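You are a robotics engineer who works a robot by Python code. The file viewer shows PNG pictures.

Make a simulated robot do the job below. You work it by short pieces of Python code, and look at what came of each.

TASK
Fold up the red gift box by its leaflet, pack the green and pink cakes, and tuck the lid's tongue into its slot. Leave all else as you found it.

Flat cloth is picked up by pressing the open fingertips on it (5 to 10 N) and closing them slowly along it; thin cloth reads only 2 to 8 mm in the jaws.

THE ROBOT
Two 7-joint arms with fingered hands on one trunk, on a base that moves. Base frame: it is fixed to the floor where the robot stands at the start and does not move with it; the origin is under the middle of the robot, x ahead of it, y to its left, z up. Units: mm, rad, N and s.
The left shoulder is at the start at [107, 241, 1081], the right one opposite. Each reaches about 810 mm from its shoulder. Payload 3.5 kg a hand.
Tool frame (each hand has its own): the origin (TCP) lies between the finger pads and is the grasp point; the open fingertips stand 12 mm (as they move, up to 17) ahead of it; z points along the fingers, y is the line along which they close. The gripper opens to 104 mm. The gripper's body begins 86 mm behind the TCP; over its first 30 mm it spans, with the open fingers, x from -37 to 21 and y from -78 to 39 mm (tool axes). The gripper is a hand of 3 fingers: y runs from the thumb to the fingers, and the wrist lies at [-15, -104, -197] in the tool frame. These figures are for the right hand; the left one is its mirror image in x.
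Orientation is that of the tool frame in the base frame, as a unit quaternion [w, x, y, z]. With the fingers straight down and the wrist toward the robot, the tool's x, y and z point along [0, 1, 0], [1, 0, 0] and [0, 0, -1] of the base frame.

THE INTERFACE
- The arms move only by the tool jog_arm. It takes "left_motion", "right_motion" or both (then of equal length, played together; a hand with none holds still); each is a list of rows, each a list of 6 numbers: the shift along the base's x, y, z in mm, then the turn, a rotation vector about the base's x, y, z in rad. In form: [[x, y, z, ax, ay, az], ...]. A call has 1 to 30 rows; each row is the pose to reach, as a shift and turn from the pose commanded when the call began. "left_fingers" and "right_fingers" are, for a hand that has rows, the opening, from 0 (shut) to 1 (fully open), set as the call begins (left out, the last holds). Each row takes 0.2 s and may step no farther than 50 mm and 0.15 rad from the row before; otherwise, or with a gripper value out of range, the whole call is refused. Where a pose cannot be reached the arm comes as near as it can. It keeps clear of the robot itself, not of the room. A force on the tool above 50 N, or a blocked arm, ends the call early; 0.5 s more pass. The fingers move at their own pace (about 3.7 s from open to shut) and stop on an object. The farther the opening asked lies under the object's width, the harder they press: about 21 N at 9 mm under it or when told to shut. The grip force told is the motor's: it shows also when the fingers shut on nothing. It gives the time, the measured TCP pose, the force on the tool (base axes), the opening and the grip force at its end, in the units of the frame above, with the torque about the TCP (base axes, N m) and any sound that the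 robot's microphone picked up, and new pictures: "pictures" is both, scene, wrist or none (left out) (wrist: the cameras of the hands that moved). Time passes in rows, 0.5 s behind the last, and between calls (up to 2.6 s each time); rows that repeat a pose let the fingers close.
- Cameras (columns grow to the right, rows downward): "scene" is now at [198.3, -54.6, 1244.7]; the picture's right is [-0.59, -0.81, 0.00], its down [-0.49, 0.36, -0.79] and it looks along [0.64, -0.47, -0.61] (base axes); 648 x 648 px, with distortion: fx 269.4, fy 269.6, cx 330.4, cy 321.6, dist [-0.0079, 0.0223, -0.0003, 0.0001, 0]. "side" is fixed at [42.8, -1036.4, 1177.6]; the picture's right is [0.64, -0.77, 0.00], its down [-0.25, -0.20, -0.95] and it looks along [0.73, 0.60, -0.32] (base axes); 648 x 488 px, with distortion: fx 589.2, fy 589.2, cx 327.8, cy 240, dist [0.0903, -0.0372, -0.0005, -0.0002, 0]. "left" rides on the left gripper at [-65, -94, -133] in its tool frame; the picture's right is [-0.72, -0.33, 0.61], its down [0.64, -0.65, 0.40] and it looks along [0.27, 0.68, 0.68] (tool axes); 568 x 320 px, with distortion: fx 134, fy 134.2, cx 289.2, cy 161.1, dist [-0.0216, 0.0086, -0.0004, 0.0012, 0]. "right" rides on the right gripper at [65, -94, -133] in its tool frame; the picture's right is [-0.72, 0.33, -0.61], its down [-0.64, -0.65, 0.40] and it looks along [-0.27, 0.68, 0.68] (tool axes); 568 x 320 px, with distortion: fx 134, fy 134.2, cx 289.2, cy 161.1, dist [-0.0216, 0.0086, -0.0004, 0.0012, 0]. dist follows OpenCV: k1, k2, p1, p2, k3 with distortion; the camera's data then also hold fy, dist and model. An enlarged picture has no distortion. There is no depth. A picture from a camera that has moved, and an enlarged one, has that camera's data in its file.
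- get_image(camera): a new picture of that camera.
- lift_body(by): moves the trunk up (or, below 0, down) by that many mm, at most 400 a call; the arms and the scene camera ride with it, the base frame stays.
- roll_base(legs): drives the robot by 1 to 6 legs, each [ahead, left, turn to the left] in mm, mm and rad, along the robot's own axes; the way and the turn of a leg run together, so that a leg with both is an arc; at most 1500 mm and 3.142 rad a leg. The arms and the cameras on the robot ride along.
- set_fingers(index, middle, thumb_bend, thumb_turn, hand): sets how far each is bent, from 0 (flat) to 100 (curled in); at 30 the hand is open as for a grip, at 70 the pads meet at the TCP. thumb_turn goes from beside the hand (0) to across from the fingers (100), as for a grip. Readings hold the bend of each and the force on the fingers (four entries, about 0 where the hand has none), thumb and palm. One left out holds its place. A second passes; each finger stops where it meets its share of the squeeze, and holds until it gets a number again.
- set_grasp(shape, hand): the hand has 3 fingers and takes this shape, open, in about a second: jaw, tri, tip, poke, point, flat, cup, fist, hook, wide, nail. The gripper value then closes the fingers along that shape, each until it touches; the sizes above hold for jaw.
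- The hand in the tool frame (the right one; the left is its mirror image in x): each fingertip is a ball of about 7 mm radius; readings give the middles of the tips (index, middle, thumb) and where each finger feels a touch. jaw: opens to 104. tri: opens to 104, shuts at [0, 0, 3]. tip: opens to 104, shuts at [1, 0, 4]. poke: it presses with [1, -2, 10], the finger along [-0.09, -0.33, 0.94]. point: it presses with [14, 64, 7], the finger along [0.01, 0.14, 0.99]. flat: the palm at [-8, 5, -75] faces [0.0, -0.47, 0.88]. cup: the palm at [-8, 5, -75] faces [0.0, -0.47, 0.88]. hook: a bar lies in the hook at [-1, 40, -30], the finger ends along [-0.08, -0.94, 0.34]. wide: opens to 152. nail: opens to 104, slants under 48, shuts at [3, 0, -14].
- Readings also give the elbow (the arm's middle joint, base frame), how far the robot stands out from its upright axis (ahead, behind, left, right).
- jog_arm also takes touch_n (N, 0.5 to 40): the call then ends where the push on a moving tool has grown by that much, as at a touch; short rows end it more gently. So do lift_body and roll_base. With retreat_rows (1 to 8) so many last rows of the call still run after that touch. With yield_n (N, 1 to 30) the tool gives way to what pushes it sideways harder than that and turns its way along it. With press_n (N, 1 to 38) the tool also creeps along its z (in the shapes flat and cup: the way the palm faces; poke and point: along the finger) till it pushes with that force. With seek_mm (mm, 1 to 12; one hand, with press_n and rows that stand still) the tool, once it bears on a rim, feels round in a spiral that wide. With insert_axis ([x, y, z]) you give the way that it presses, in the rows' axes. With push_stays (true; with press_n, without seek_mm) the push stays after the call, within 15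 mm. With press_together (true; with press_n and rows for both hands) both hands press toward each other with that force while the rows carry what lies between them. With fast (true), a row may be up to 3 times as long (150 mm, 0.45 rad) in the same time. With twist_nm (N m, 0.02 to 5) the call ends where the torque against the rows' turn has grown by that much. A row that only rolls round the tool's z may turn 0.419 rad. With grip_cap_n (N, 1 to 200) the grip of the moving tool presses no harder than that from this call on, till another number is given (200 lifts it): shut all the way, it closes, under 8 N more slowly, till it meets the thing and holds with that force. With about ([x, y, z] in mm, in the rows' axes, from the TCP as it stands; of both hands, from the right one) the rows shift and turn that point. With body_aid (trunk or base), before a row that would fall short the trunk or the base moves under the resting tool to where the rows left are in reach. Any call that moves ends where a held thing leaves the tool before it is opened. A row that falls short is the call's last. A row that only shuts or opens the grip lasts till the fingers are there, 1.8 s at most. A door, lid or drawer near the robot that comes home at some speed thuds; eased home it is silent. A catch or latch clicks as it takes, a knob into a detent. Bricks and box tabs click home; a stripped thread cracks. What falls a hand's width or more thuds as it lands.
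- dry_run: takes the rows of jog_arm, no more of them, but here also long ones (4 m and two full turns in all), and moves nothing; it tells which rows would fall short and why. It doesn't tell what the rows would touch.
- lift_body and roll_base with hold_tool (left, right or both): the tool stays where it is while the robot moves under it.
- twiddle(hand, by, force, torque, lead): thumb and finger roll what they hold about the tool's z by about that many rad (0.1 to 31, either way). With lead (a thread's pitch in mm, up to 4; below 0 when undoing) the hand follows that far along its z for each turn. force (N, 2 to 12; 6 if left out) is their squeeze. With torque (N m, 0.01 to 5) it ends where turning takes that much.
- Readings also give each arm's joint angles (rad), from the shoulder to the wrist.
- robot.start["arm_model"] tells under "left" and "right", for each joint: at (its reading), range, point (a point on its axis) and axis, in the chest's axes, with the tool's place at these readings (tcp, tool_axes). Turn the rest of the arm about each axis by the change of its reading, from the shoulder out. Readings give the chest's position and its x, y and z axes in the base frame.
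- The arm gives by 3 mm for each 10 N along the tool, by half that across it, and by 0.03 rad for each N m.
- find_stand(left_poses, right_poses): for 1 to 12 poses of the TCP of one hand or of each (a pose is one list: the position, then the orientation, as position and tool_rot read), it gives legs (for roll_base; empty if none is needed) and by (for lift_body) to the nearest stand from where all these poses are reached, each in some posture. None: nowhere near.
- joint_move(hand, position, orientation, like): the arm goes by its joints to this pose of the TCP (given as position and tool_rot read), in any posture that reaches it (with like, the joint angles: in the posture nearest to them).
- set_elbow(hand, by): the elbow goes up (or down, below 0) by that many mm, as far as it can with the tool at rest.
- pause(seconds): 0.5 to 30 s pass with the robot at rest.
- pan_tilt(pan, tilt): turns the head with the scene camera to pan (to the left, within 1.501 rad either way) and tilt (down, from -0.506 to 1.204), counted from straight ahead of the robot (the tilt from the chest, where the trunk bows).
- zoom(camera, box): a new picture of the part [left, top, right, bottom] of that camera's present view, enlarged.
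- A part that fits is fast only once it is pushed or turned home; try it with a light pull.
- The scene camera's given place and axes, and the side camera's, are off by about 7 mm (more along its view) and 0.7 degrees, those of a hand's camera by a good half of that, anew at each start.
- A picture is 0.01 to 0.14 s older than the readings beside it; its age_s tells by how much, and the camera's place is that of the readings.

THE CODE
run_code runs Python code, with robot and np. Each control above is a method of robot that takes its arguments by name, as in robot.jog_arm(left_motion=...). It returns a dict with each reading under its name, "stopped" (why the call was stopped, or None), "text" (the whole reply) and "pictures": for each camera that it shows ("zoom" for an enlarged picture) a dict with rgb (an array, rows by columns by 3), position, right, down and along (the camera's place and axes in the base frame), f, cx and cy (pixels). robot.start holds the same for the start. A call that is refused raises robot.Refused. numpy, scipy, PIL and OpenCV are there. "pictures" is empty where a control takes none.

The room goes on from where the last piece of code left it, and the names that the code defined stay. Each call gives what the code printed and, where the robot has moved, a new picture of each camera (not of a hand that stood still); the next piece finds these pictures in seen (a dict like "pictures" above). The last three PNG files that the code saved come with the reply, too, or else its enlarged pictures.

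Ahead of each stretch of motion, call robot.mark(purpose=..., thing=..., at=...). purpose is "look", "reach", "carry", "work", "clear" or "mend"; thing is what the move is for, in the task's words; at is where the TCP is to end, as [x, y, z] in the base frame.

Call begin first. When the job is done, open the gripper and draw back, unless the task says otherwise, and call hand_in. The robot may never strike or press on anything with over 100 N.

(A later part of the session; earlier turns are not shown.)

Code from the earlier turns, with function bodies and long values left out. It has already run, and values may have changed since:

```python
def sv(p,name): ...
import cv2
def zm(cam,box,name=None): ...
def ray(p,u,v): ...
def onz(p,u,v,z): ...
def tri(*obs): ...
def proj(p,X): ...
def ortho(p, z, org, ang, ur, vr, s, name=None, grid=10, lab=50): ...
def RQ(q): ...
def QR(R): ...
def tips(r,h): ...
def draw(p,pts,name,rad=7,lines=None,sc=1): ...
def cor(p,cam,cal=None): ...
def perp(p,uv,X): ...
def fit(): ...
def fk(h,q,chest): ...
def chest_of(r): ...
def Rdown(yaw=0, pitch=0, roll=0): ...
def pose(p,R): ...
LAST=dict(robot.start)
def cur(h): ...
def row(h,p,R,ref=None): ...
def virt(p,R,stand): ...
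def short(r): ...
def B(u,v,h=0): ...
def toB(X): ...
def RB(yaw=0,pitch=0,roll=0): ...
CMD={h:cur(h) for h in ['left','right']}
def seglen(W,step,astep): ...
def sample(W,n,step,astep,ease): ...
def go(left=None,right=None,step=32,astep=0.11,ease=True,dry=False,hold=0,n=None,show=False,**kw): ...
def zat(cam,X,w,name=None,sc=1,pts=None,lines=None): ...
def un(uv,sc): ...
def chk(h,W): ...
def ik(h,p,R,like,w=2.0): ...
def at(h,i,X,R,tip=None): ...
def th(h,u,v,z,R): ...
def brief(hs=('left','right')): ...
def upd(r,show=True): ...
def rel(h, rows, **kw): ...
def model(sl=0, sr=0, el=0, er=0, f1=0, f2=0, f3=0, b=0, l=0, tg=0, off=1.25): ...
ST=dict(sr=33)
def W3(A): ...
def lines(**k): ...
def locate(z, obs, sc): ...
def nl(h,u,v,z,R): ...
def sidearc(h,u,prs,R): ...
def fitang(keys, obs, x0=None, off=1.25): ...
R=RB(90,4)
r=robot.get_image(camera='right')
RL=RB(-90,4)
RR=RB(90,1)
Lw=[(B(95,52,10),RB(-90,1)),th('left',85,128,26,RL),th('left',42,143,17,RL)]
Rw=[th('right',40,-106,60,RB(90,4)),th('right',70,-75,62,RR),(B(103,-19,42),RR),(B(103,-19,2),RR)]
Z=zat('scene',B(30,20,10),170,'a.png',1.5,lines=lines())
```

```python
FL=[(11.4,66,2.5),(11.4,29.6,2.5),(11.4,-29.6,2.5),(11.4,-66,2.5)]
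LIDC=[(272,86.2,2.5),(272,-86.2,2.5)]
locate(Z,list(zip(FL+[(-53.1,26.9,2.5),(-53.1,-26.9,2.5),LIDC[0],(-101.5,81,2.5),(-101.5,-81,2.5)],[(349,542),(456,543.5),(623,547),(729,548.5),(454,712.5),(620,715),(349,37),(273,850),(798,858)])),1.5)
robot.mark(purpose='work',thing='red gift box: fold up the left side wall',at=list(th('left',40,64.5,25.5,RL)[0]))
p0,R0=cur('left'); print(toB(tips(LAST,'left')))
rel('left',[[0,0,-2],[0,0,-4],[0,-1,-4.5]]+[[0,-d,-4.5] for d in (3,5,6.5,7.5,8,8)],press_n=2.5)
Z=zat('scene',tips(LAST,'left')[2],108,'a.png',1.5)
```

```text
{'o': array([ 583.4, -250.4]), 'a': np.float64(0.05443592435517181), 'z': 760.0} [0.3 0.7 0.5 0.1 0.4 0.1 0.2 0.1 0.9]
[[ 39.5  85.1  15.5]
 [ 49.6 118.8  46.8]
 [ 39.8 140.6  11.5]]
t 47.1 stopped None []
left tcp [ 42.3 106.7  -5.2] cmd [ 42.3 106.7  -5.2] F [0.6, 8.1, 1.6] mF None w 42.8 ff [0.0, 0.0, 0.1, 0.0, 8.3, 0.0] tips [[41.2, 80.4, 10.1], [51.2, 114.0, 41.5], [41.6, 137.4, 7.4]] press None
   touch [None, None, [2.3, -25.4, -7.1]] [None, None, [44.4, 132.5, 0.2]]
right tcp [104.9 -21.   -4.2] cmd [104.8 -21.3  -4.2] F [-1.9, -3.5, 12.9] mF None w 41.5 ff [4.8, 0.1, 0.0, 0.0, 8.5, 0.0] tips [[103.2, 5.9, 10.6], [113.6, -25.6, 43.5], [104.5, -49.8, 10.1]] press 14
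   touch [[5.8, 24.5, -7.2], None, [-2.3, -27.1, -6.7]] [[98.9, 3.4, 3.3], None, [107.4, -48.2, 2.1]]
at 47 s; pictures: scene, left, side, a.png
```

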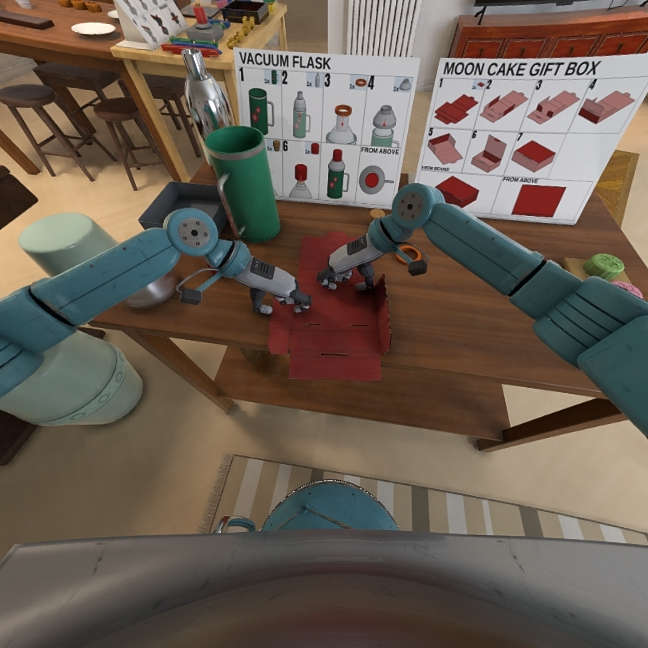

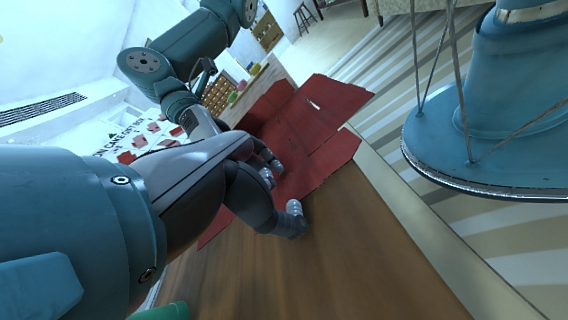

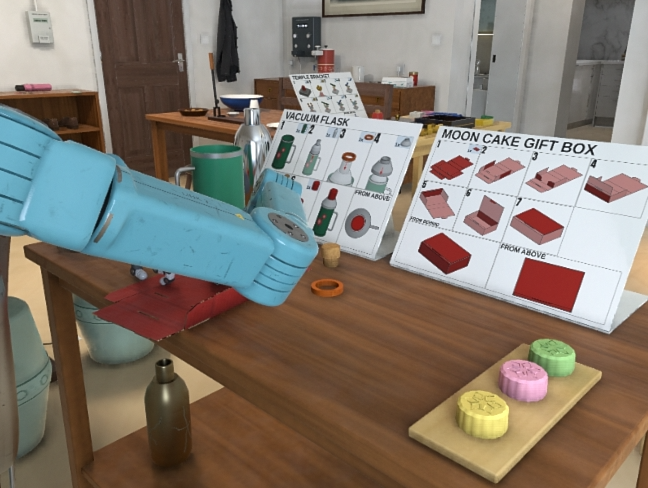

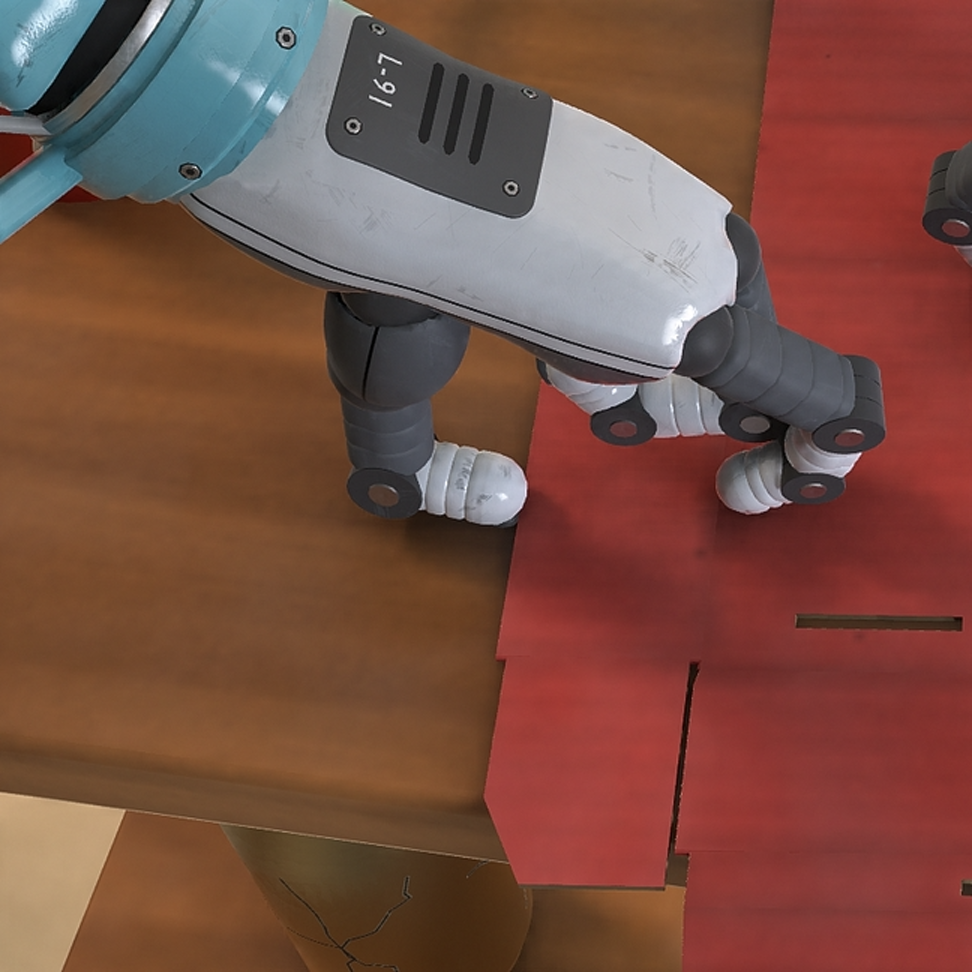

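```python
CMD['left']=(B(42,103.3,-5.7),R0)
rows=[[0,-44.5*(1-np.cos(a))-0.8*a,44.0*np.sin(a)+0.5] for a in np.radians([3,8,14,21,28,35,40,44])]
rel('left',rows)
Z1=zat('scene',B(30,40,10),170,'a.png',1.5,lines=lines(sl=44))
RL=RB(-90,4)
go(left=[th('left',42,136,30,RL),th('left',42,144,17,RL),th('left',42,143,8.3,RL)],step=8)
Z=zat('scene',B(30,40,10),170,'b.png',1.5,lines=lines(sl=12))
Zl=zat('left',B(20,120,5),200,'c.png',2,lines=lines(sl=12))
```

```text
t 49.2 stopped None []
left tcp [40.8 93.2 27.1] cmd [42.  90.2 25.4] F [-1.7, 6.2, 5.0] mF None w 43.0 ff [0.0, 0.0, 0.0, 0.0, 7.4, 0.0] tips [[39.8, 66.9, 42.4], [49.8, 100.5, 73.8], [39.3, 122.1, 41.2]] press None
   touch [None, None, [1.0, -21.8, -8.0]] [None, None, [41.6, 115.5, 33.6]]
right tcp [105.8 -22.3  -5.2] cmd [104.8 -21.3  -4.2] F [0.4, -2.3, 13.0] mF None w 41.9 ff [5.2, 0.0, 0.0, 0.0, 8.3, 0.0] tips [[104.9, 6.4, 10.2], [114.5, -27.2, 42.5], [105.2, -51.8, 9.0]] press 14
   touch [[4.7, 26.3, -5.8], None, [-2.4, -25.2, -7.5]] [[101.0, 3.8, 1.1], None, [108.3, -47.7, 1.8]]
t 51.6 stopped: None ["left joints allow a turn about the tool's z of: [2.443, -2.269]"]
left tcp [ 42.  113.4  -3.6] cmd [ 42.9 113.3  -4.1] F [-0.1, 0.2, -0.2] mF None w 43.3 ff [0.1, 0.0, 0.0, 0.1, 0.1, 0.0] tips [[40.7, 87.2, 11.8], [51.1, 120.8, 43.1], [41.3, 143.5, 9.5]] press None
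right tcp [106.1 -21.9  -5.2] cmd [104.8 -21.3  -4.2] F [0.1, -1.6, 13.3] mF None w 41.9 ff [5.6, 0.0, 0.0, 0.0, 7.6, 0.0] tips [[105.2, 7.0, 10.1], [114.7, -26.7, 42.5], [105.4, -51.3, 9.1]] press 14
   touch [[4.7, 25.0, -5.4], None, [-2.0, -25.2, -7.6]] [[101.3, 3.0, 0.6], None, [108.1, -47.2, 2.0]]
at 52 s; pictures: scene, left, side, a.png, b.png, c.png
```

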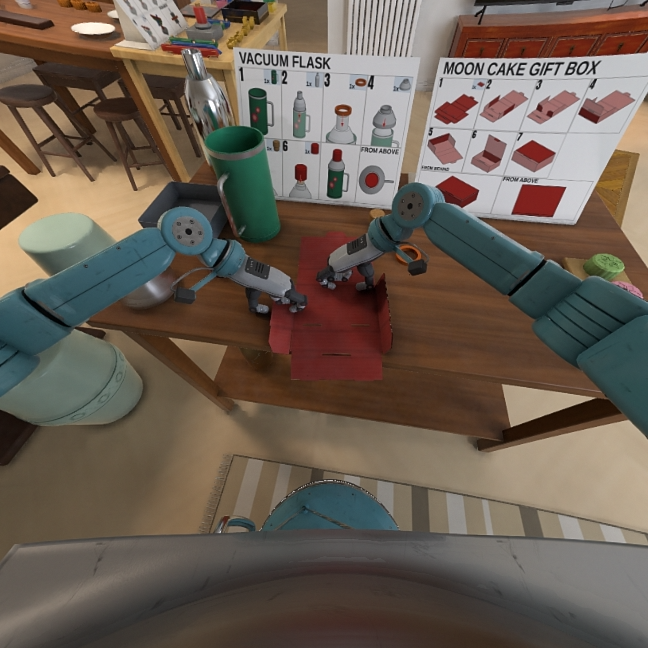

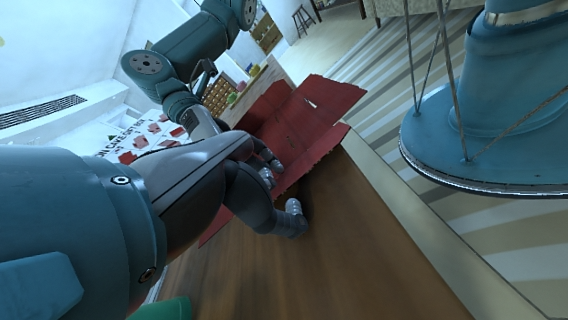

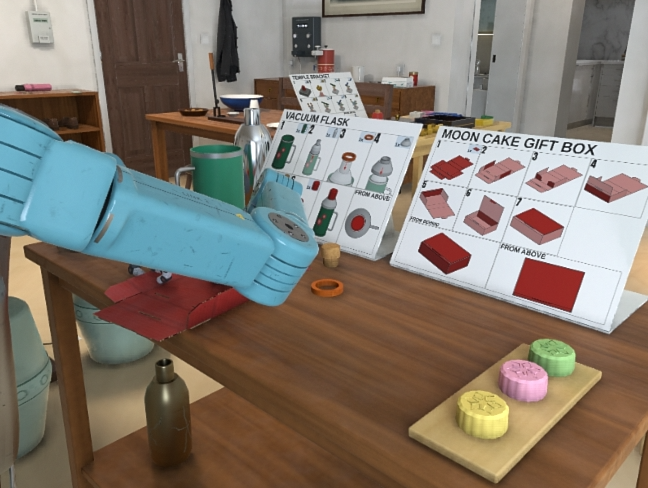

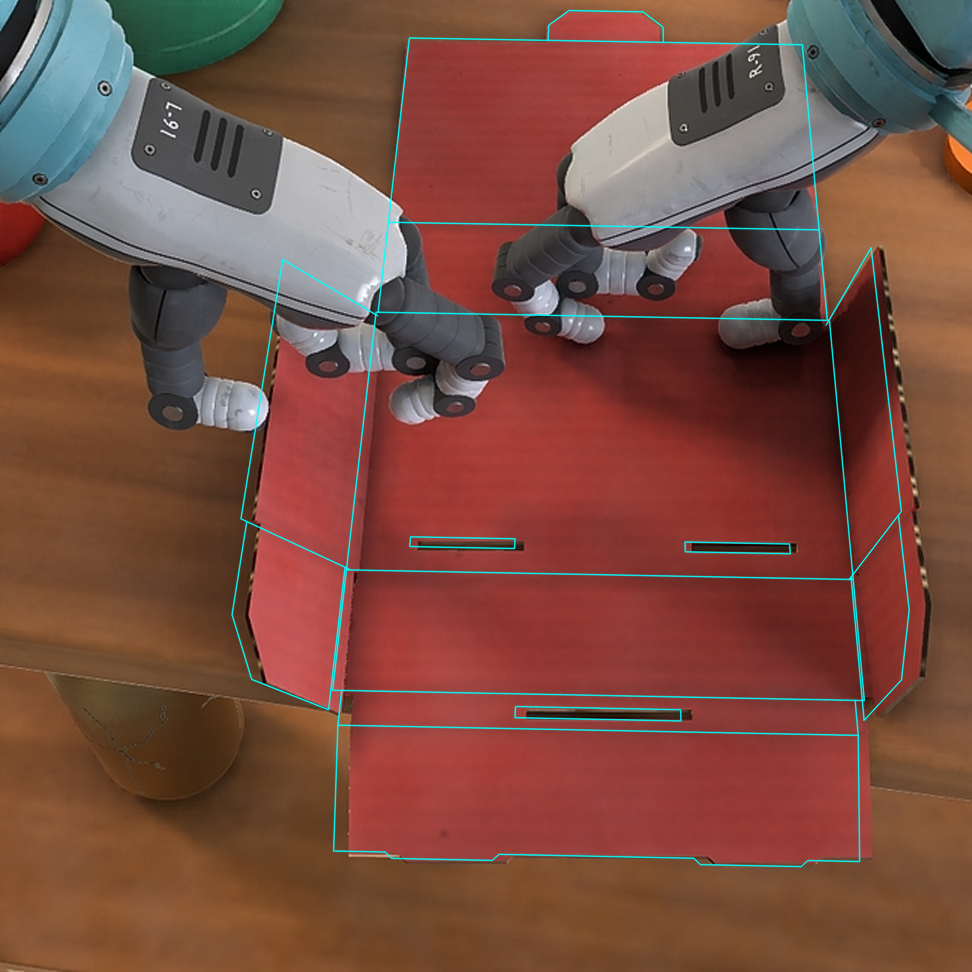

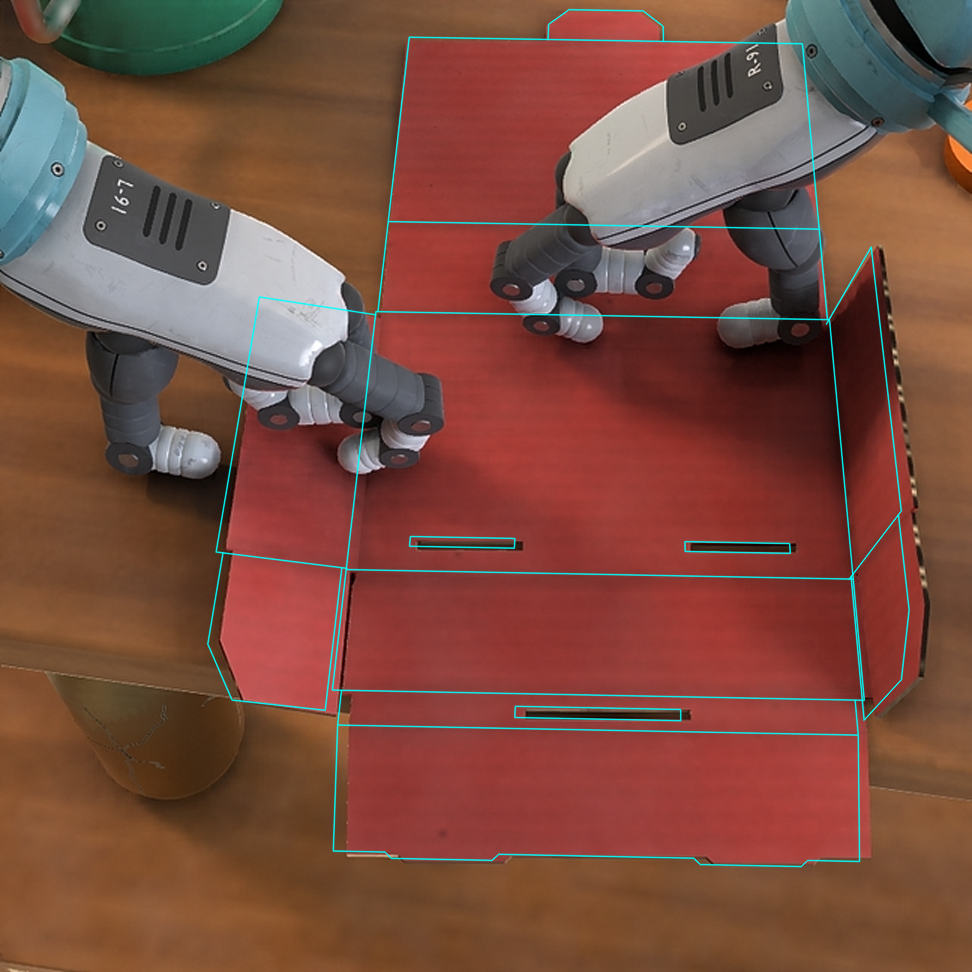

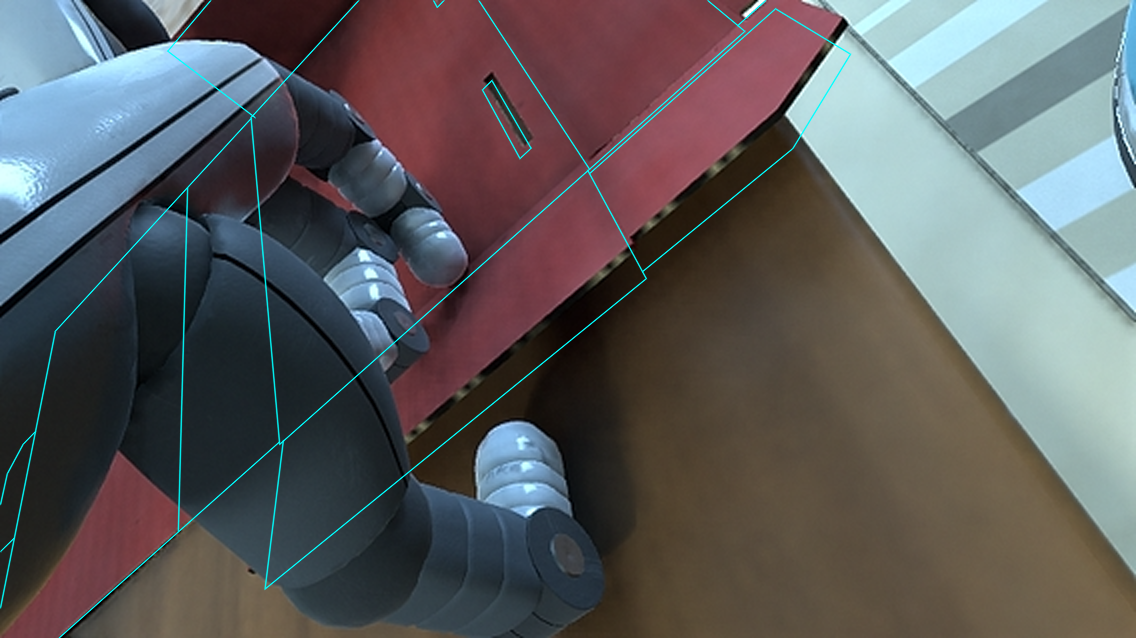

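```python
locate(Z,list(zip(FL+[(-53.1,26.9,2.5),(-53.1,-26.9,2.5),LIDC[0],(-101.5,81,2.5),(-101.5,-81,2.5)],[(417,545),(523,545.5),(690,547.5),(796,548),(525,714),(690,714.5),(407,38),(347,854),(871,856.5)])),1.5)
fitang(['sl','sr'],[(Z,1.5,'sideL',1,(227,551)),(Z,1.5,'earL',3,(220,641)),(Zl,2,'sideL',1,(634,236)),(Z,1.5,'sideR',1,(911,510)),(Z,1.5,'sideR',2,(877,247))],[15,75])
RL=RB(-90,4)
go(left=[th('left',41,v,z,RL) for v,z in [(135,7.8),(131.5,13),(127.5,19),(120.5,26),(111,30.5)]],step=5)
assert LAST['left_finger forces'][4]>0.8
go(left=[th('left',40,v,z,RL) for v,z in [(103,34),(95,35),(85,35.5),(76,34.5),(69.5,31),(64,25)]],step=6,hold=6)
Z1=zat('scene',B(30,20,10),170,'a.png',1.5,lines=lines(sl=150))
go(left=[th('left',40,78,35,RL),th('left',34,104,35,RL),th('left',10,112,32,RL)],step=11)
Z=zat('scene',B(30,20,10),170,'b.png',1.5,lines=lines(sl=76))
```

```text
{'o': array([ 583.2, -253.2]), 'a': np.float64(0.06719163321965188), 'z': 760.0} [0.4 0.6 0.8 0.5 0.2 0.2 0.4 0.6 0.8]
{'sr': 75.7, 'sl': 19.6} [1.2 0.6 1.8 0.5 0.6]
t 53.9 stopped: None ["left joints allow a turn about the tool's z of: [2.443, -2.094]"]
left tcp [41.4 82.  18.2] cmd [41.9 81.3 18.1] F [-1.3, 2.8, 0.6] mF None w 42.3 ff [0.0, 0.0, 0.0, 0.0, 1.9, 0.0] tips [[40.0, 55.8, 33.6], [50.3, 89.3, 64.9], [40.6, 112.1, 31.3]] press None
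   touch [None, None, [-0.7, -23.2, -18.0]] [None, None, [40.8, 106.4, 34.5]]
right tcp [104.4 -19.2  -4.3] cmd [104.9 -19.9  -4.2] F [0.1, -1.5, 12.2] mF None w 41.7 ff [5.0, 0.0, 0.0, 0.1, 7.9, 0.0] tips [[103.7, 8.9, 10.2], [113.0, -24.1, 43.4], [103.4, -48.7, 10.0]] press 14
   touch [[5.2, 25.0, -5.8], None, [-2.0, -26.6, -7.3]] [[99.4, 5.7, 1.9], None, [106.1, -45.9, 2.5]]
t 57.5 stopped: None ["left joints allow a turn about the tool's z of: [2.443, -2.094]"]
left tcp [40.9 36.5 14.5] cmd [40.9 34.3 12.6] F [-2.8, 5.5, 3.5] mF [-2.64, 5.44, 4.31] w 43.3 ff [0.0, 0.0, 0.0, 0.0, 6.5, 0.0] tips [[39.7, 10.3, 29.8], [49.8, 43.8, 61.2], [39.3, 65.7, 28.2]] press None
   touch [None, None, [1.2, -23.8, -7.6]] [None, None, [42.1, 60.8, 20.5]]
right tcp [104.9 -19.4  -4.1] cmd [104.9 -19.9  -4.2] F [-0.1, -0.5, 13.4] mF [1.01, -0.92, 13.6] w 40.7 ff [6.3, 0.1, 0.1, 0.0, 7.6, 0.0] tips [[104.0, 7.4, 9.4], [113.5, -24.4, 43.6], [104.1, -47.2, 10.4]] press 14
   touch [[5.2, 23.3, -5.6], None, [-2.0, -27.9, -6.7]] [[99.9, 3.8, 1.9], None, [106.6, -47.5, 2.1]]
t 59.3 stopped: None ["left joints allow a turn about the tool's z of: [2.618, -1.92]"]
left tcp [11.3 82.6 19.9] cmd [10.9 82.3 19.6] F [0.2, 0.1, -0.2] mF None w 43.1 ff [0.1, 0.0, 0.0, 0.0, 0.0, 0.0] tips [[9.9, 56.4, 35.3], [20.0, 90.0, 66.6], [9.4, 112.3, 33.2]] press None
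right tcp [104.7 -19.1  -3.9] cmd [104.9 -19.9  -4.2] F [0.0, 0.5, 14.9] mF None w 42.1 ff [3.1, 0.0, 0.0, 0.0, 11.7, 0.0] tips [[104.2, 8.6, 10.3], [113.2, -23.9, 43.8], [104.0, -46.8, 10.7]] press 14
   touch [[4.8, 25.3, -6.3], None, [-1.0, -24.4, -7.2]] [[100.1, 6.1, 2.7], None, [105.5, -43.6, 3.0]]
at 59 s; pictures: scene, left, side, a.png, b.png
```

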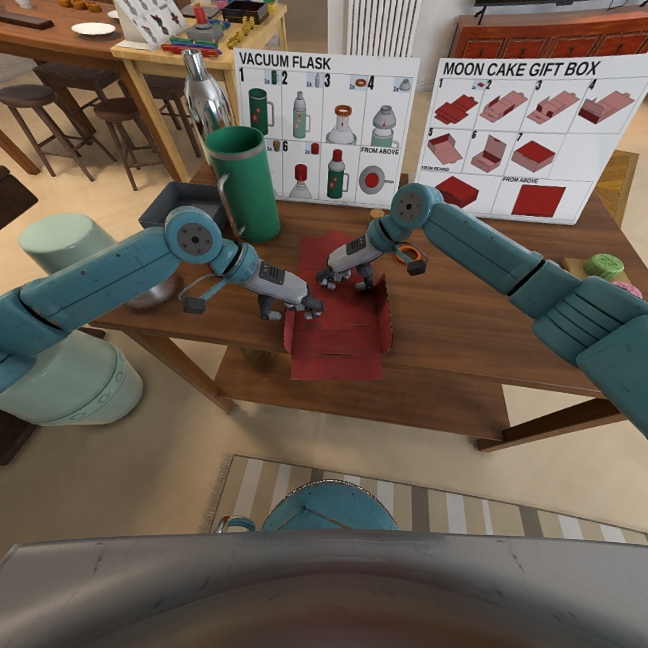

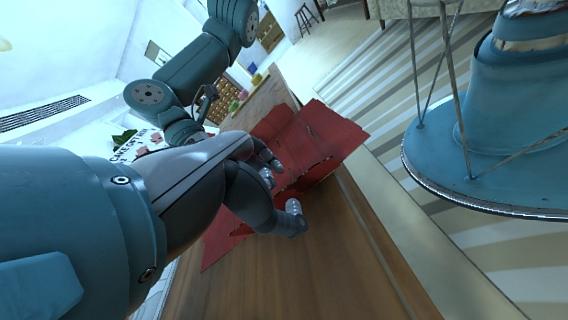

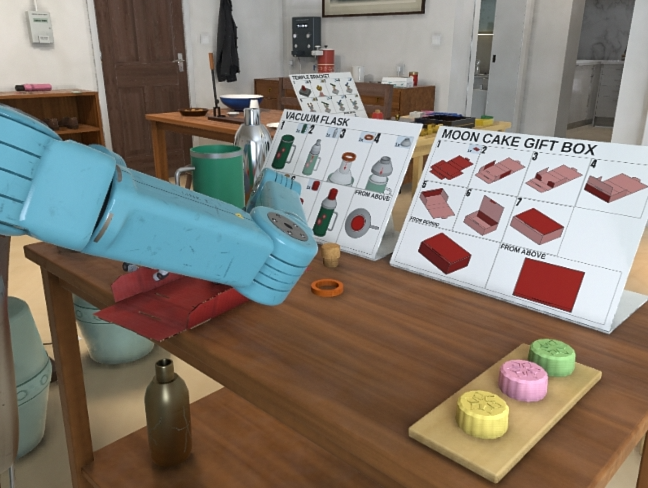

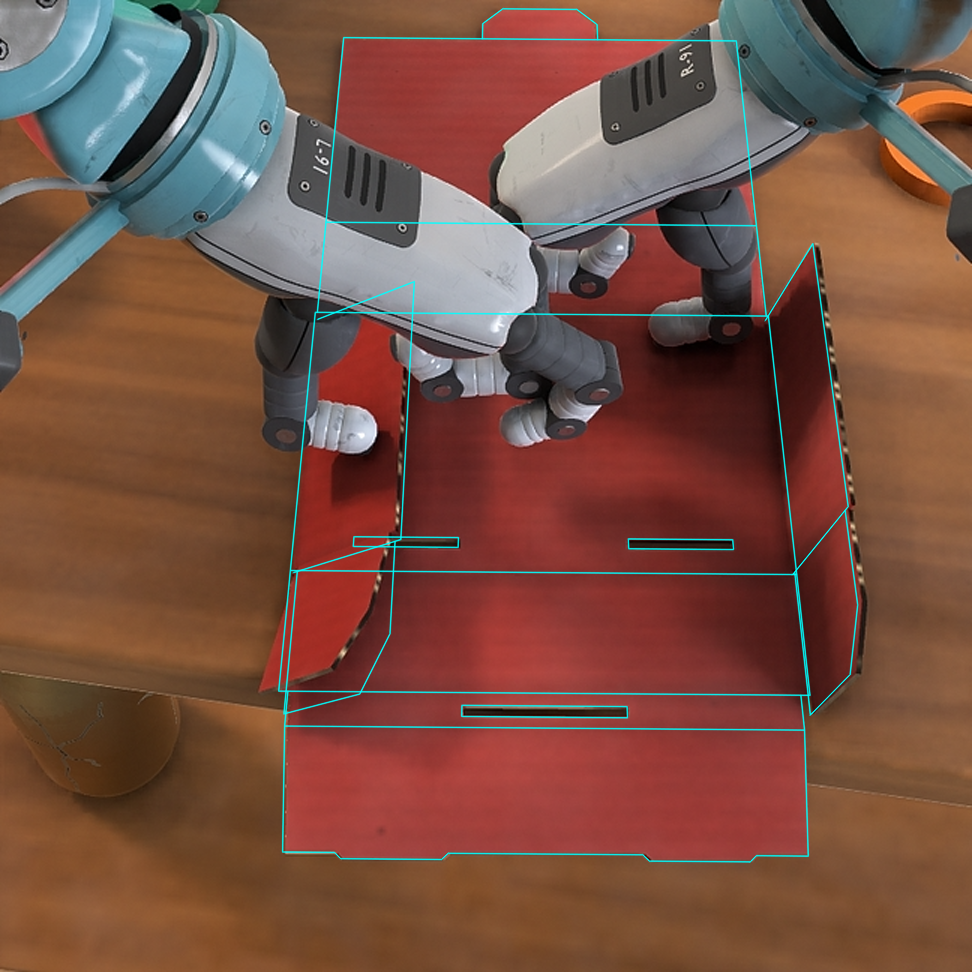

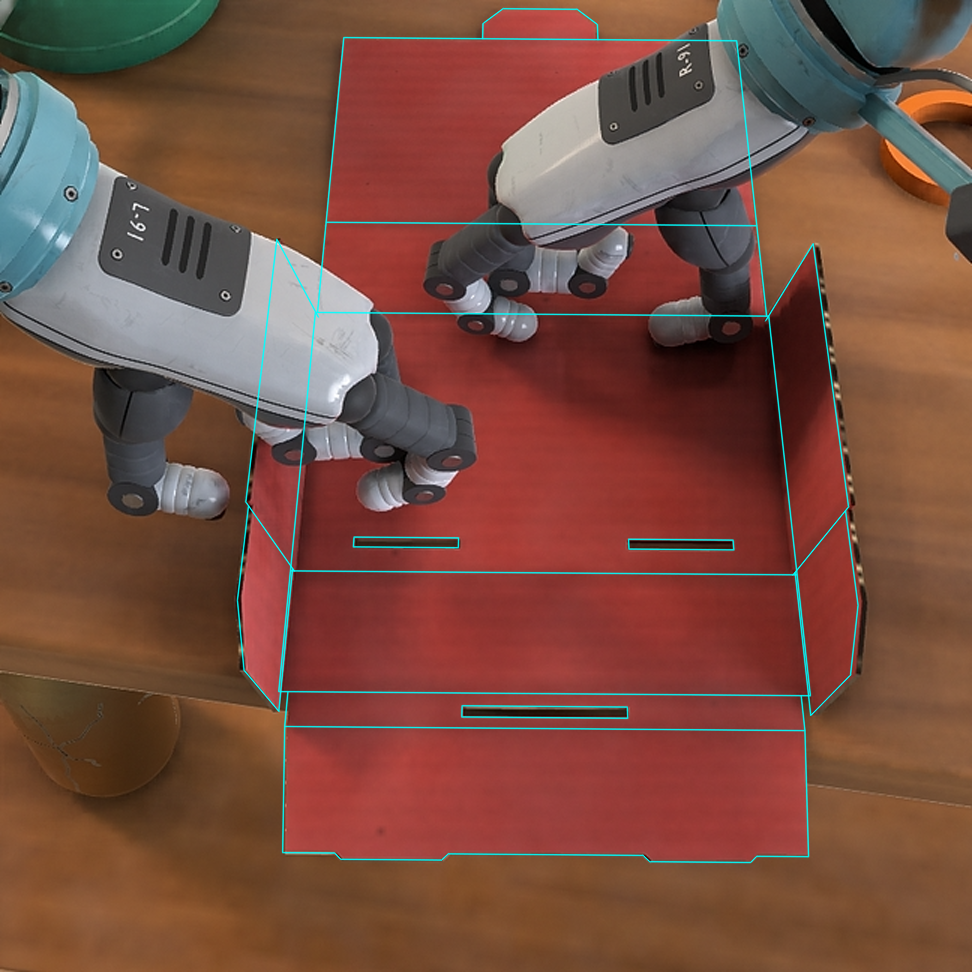

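```python
ST['sl']=78
def earpath(h):
    s=1 if h=='left' else -1
    pts=[(-30,110,27,-88,12),(-37,99,26,-84,16),(-35.4,80,26,-70,22),(-25.4,63.6,27,-52,25),(-8.5,54.5,28,-33,25),(10.6,55,28,-14,25),(24.6,64.4,28,0,25)]
    return [th(h,u,s*v,z,RB(s*y,p)) for u,v,z,y,p in pts]
W=earpath('left'); go(left=W,step=8,astep=0.1,dry=True)
robot.mark(purpose='work',thing='red gift box: fold in the left ear',at=list(W[-1][0]))
go(left=W,step=9,astep=0.1,hold=1)
Z1=zat('scene',B(30,20,10),170,'a.png',1.5,lines=lines(el=145))
Zl=zat('left',B(10,70,25),200,'c.png',2,lines=lines(el=145))
go(left=[th('left',5,54,30,RB(-14,25)),th('left',-24,56,36,RB(-35,22)),th('left',-26,58,66,RB(-52,15))],step=12,astep=0.12)
Z=zat('scene',B(30,20,10),170,'b.png',1.5,lines=lines(el=77))
```

```text
22 rows every row is in reach
t 64.2 stopped: None ["left joints allow a turn about the tool's z of: [5.236, -0.698]"]
left tcp [56.3 66.9 26.1] cmd [56.8 65.3 27.1] F [0.0, 0.1, 0.2] mF None w 42.8 ff [0.0, 0.1, 0.1, 0.0, 0.3, 0.0] tips [[75.2, 65.7, 49.9], [32.5, 75.8, 67.0], [23.8, 65.0, 27.8]] press None
   touch [None, None, [2.2, -23.0, -6.7]] [None, None, [32.6, 69.0, 22.4]]
right tcp [106.1 -18.7  -5.5] cmd [104.9 -19.9  -4.2] F [2.9, 0.2, 14.7] mF None w 42.2 ff [3.9, 0.0, 0.0, 0.0, 10.3, 0.1] tips [[105.4, 8.9, 8.8], [114.7, -23.6, 42.2], [101.8, -47.8, 9.2]] press 14
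   touch [[4.2, 23.0, -6.8], None, [1.1, -27.1, -7.6]] [[101.9, 4.2, 1.7], None, [104.9, -45.9, 1.6]]
t 66.5 stopped: None ["left joints allow a turn about the tool's z of: [3.665, -1.396]"]
left tcp [-5.8 34.7 59.4] cmd [-5.9 33.7 59.5] F [-0.2, -0.4, 0.3] mF None w 42.3 ff [0.0, 0.1, 0.1, 0.1, 0.1, 0.1] tips [[7.1, 15.8, 79.4], [-8.6, 52.8, 103.9], [-27.5, 58.7, 66.8]] press None
right tcp [105.7 -18.5  -5.4] cmd [104.9 -19.9  -4.2] F [2.5, -0.4, 15.0] mF None w 42.0 ff [5.7, 0.1, 0.0, 0.0, 9.0, 0.1] tips [[105.2, 9.2, 8.9], [114.3, -23.4, 42.3], [102.3, -48.3, 8.9]] press 14
   touch [[5.8, 23.7, -5.6], None, [0.2, -25.9, -7.1]] [[100.1, 5.2, 0.6], None, [105.2, -44.5, 1.2]]
at 67 s; pictures: scene, left, side, a.png, c.png, b.png
```

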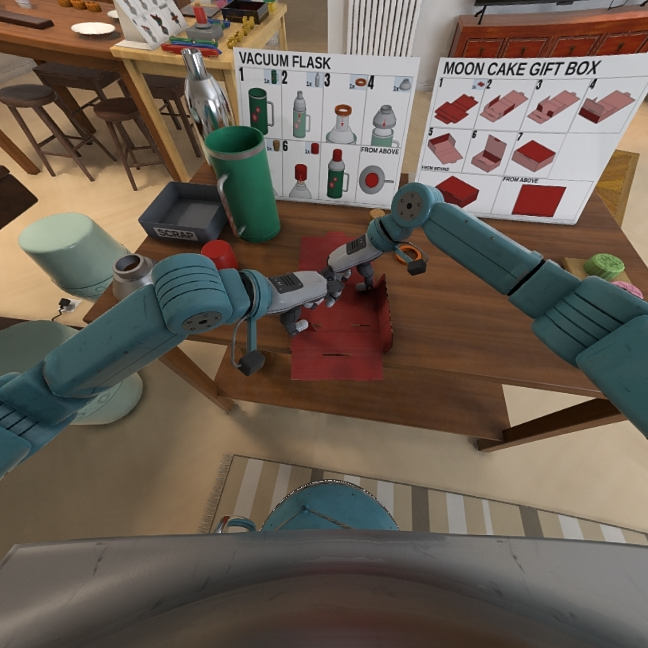

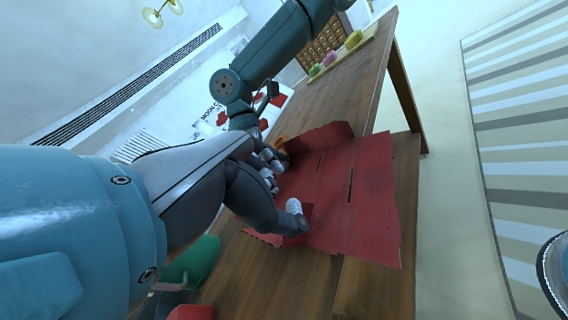

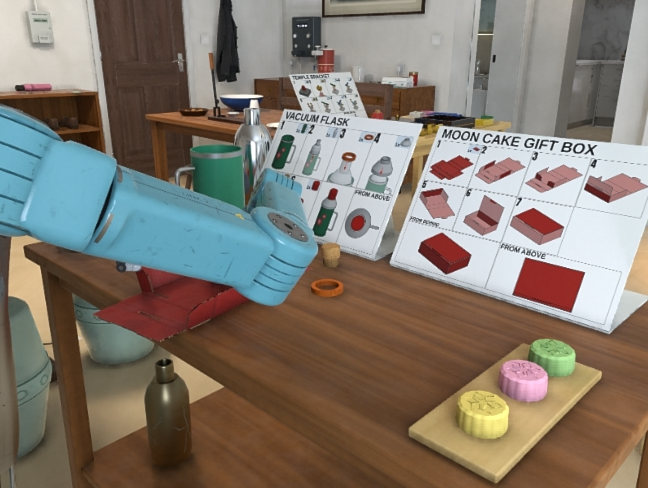

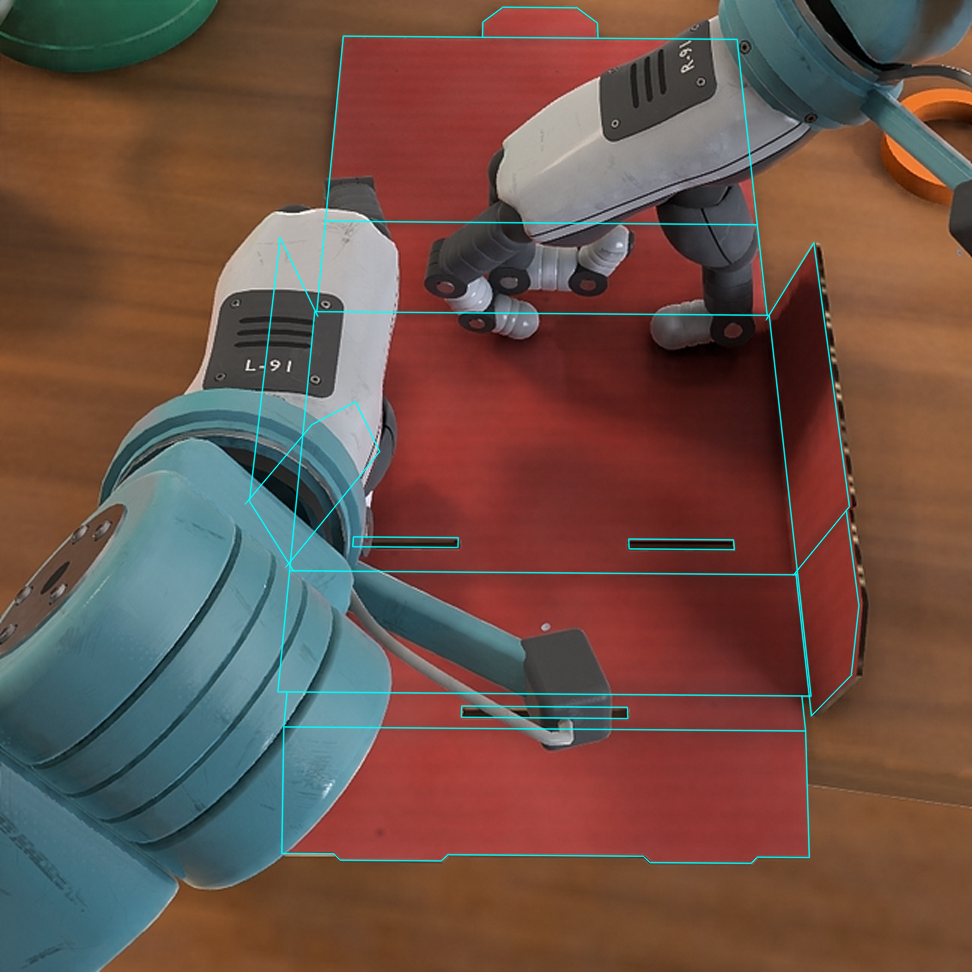

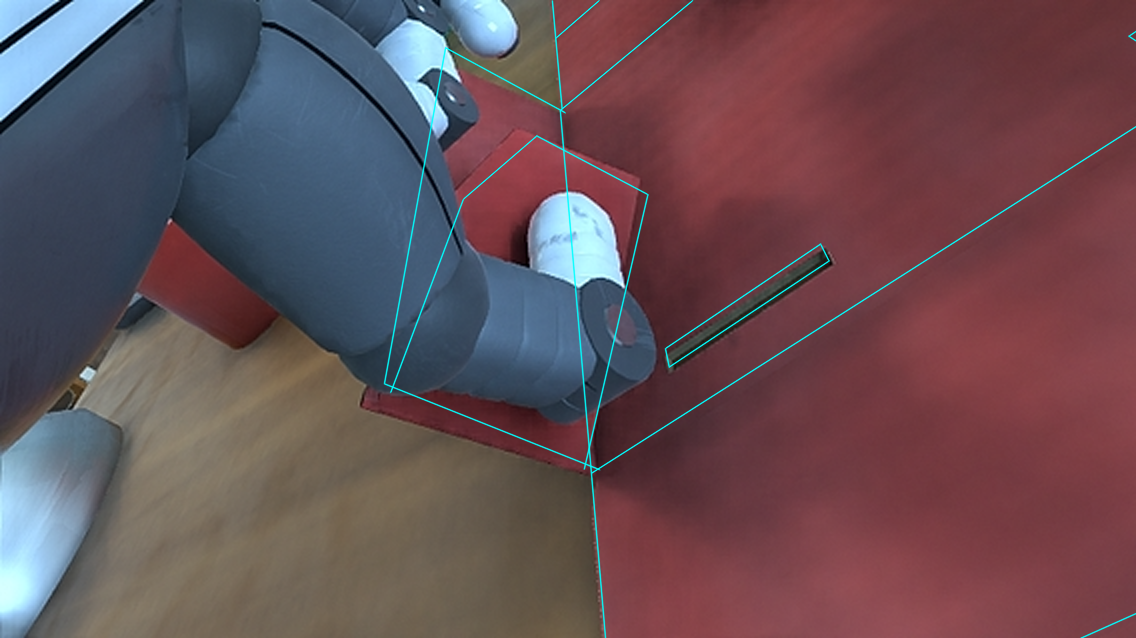

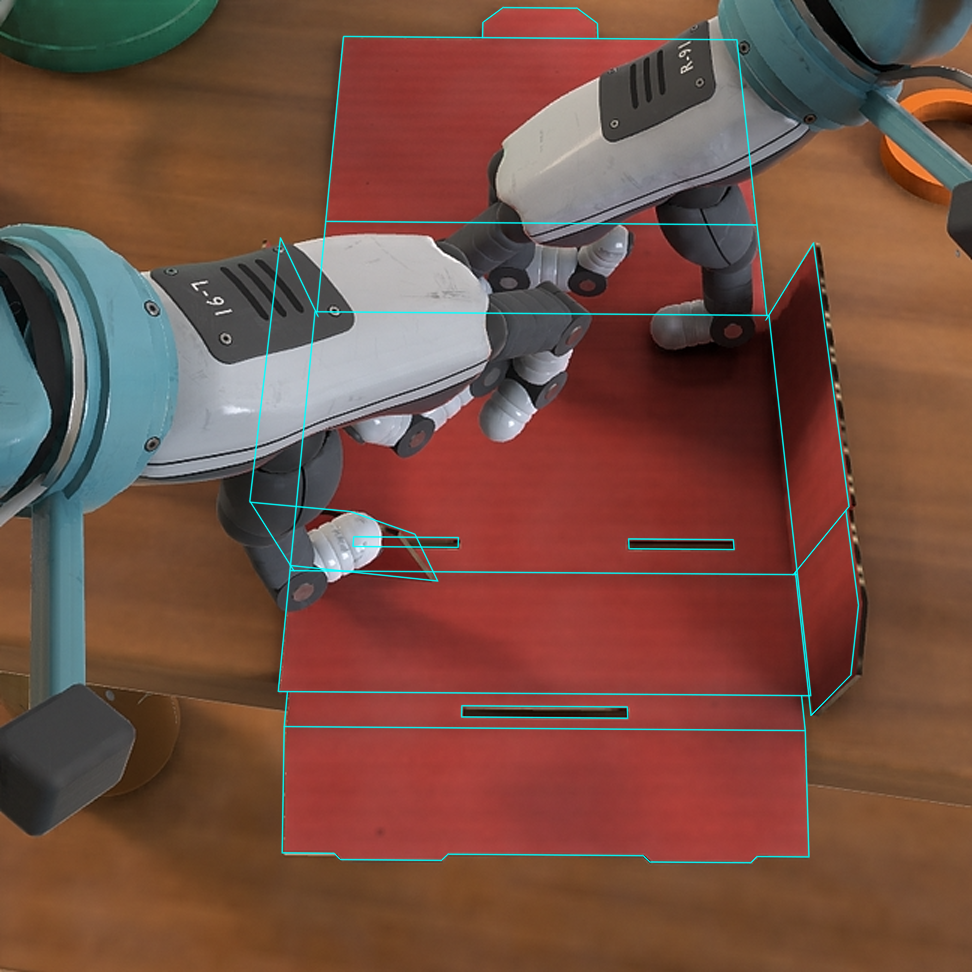

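```python
ST['el']=77
def chain(pts,n=5):
    out=[]
    for a,b in zip(pts[:-1],pts[1:]): out+=list(np.linspace(a,b,n))
    return out
COMMON=chain([(8,20,-84,17),(0,-55,-130,21)],7)+chain([(-14,20,-84,15),(-18,-55,-130,20)],7)+chain([(-15,-66,-146,38),(-15,-104,-197,48)])+chain([(68,-100,-140,22),(20,-75,-150,10)])
HM={'nail':np.array(COMMON+chain([(0,-30,-14.5,8),(0,-52,-20,10),(0,-52,-50,12),(3,-42,-90,17)])+chain([(1,27,-14,7.5),(1,43,-18,8),(3,54,-41,9),(10,28,-76,11)])+chain([(-9,-4,-47.7,7.5),(-10,2,-30,8),(-12,31,-29,9),(-15,30,-76,11)]))}
def hs(h,p,R,shape='nail'):
    M=(HM[shape] if isinstance(shape,str) else shape).copy()
    if h=='left': M[:,0]*=-1
    return p+R.apply(M[:,:3]),M[:,3]
def paneld(Pb,rad,M):
    out={}
    for k,A in M.items():
        if k.startswith('slot'): continue
        o=A[0]; e1=A[1]-o; e1/=np.linalg.norm(e1); n=np.cross(e1,A[-2 if k=='floor' else -1]-o); n/=np.linalg.norm(n); e2=np.cross(n,e1)
        poly=np.c_[(A-o)@e1,(A-o)@e2].astype(np.float32)
        d=[np.hypot(max(0,-cv2.pointPolygonTest(poly,(float((x-o)@e1),float((x-o)@e2)),True)),(x-o)@n) for x in Pb]
        out[k]=float(np.min(np.array(d)-rad)-1.25)
    return out
def clear(left=None,right=None,step=32,astep=0.11,n=None,shapes=('nail','nail'),state=None):
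    Ws={h:[CMD[h]]+list(w) for h,w in (('left',left),('right',right)) if w is not None}
    n=n or max(1,int(np.ceil(max(sum(seglen(W,step,astep)) for W in Ws.values()))))
    S={h:(sample(Ws[h],n,step,astep,True) if h in Ws else [cur(h)]*n) for h in ('left','right')}
    M=model(**{**ST,**(state or {})},off=0)
    for i in range(n):
        (a,ra),(b,rb)=hs('left',*S['left'][i],shapes[0]),hs('right',*S['right'][i],shapes[1])
        s='%2d hands %.0f'%(i,(np.linalg.norm(a[:,None]-b[None],axis=2)-ra[:,None]-rb[None]).min())
        for h,x,r in(('left',a,ra),('right',b,rb)):
            if h in Ws:
                d=paneld(toB(x),r,M); k=sorted(d,key=d.get)[:2]; s+='  | %s %s %s'%(h,toB(S[h][i][0]).round(0),[(j,round(d[j])) for j in k])
        print(s)
CMD['right']=(B(104.3,-19,-12),cur('right')[1])
Rw=[(B(104,-22,50),RB(90,3)),(B(85,-92,58),RB(90,8)),(B(10,-98,50),RB(90,10)),th('right',-26,-116,30,RB(88,12))]
Lw=[(B(-2,62,62),RB(-62,12)),(B(30,75,60),RB(-75,8)),(B(88,52,55),RB(-90,2)),(B(90,24,40),RB(-90,0)),(B(90,23,2),RB(-90,0))]
clear(Lw,Rw,step=18); go(Lw,Rw,step=18,dry=True)
```

```text
0 hands 56  | left [-5. 41. 60.] [('earL', 15), ('sideL', 32)]  | right [104. -19.  -2.] [('floor', 1), ('back', 6)]
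 1 hands 56  | left [-4. 51. 61.] [('earL', 17), ('sideL', 26)]  | right [104. -20.  11.] [('sideR', 10), ('floor', 14)]
 2 hands 58  | left [-2. 62. 62.] [('earL', 20), ('sideL', 22)]  | right [104. -21.  26.] [('sideR', 12), ('floor', 29)]
 3 hands 53  | left [ 9. 67. 61.] [('sideL', 16), ('earL', 18)]  | right [104. -22.  44.] [('sideR', 18), ('floor', 46)]
 4 hands 46  | left [22. 72. 61.] [('sideL', 17), ('earL', 22)]  | right [101. -34.  51.] [('sideR', 15), ('floor', 53)]
 5 hands 39  | left [36. 73. 59.] [('sideL', 17), ('earL', 31)]  | right [ 95. -54.  54.] [('sideR', 13), ('floor', 55)]
 6 hands 35  | left [52. 66. 58.] [('sideL', 16), ('earL', 44)]  | right [ 90. -75.  56.] [('sideR', 15), ('floor', 59)]
 7 hands 37  | left [68. 60. 57.] [('sideL', 16), ('floor', 59)]  | right [ 80. -92.  58.] [('sideR', 26), ('floor', 65)]
 8 hands 37  | left [83. 54. 55.] [('sideL', 16), ('floor', 58)]  | right [ 59. -94.  55.] [('sideR', 26), ('earR', 60)]
 9 hands 46  | left [89. 42. 50.] [('sideL', 13), ('floor', 53)]  | right [ 38. -96.  53.] [('sideR', 26), ('earR', 44)]
10 hands 55  | left [90. 29. 43.] [('sideL', 12), ('floor', 46)]  | right [ 19. -97.  51.] [('sideR', 26), ('earR', 32)]
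11 hands 64  | left [90. 24. 32.] [('sideL', 10), ('floor', 36)]  | right [  4. -96.  45.] [('sideR', 21), ('earR', 23)]
12 hands 72  | left [90. 23. 20.] [('sideL', 8), ('floor', 24)]  | right [ -8. -91.  35.] [('sideR', 12), ('earR', 14)]
13 hands 79  | left [90. 23. 10.] [('sideL', 6), ('floor', 14)]  | right [-17. -87.  27.] [('sideR', 7), ('earR', 7)]
14 hands 85  | left [90. 23.  2.] [('sideL', 5), ('floor', 6)]  | right [-24. -85.  21.] [('earR', 3), ('sideR', 9)]
15 rows every row is in reach
at 67 s; pictures: scene, side
```

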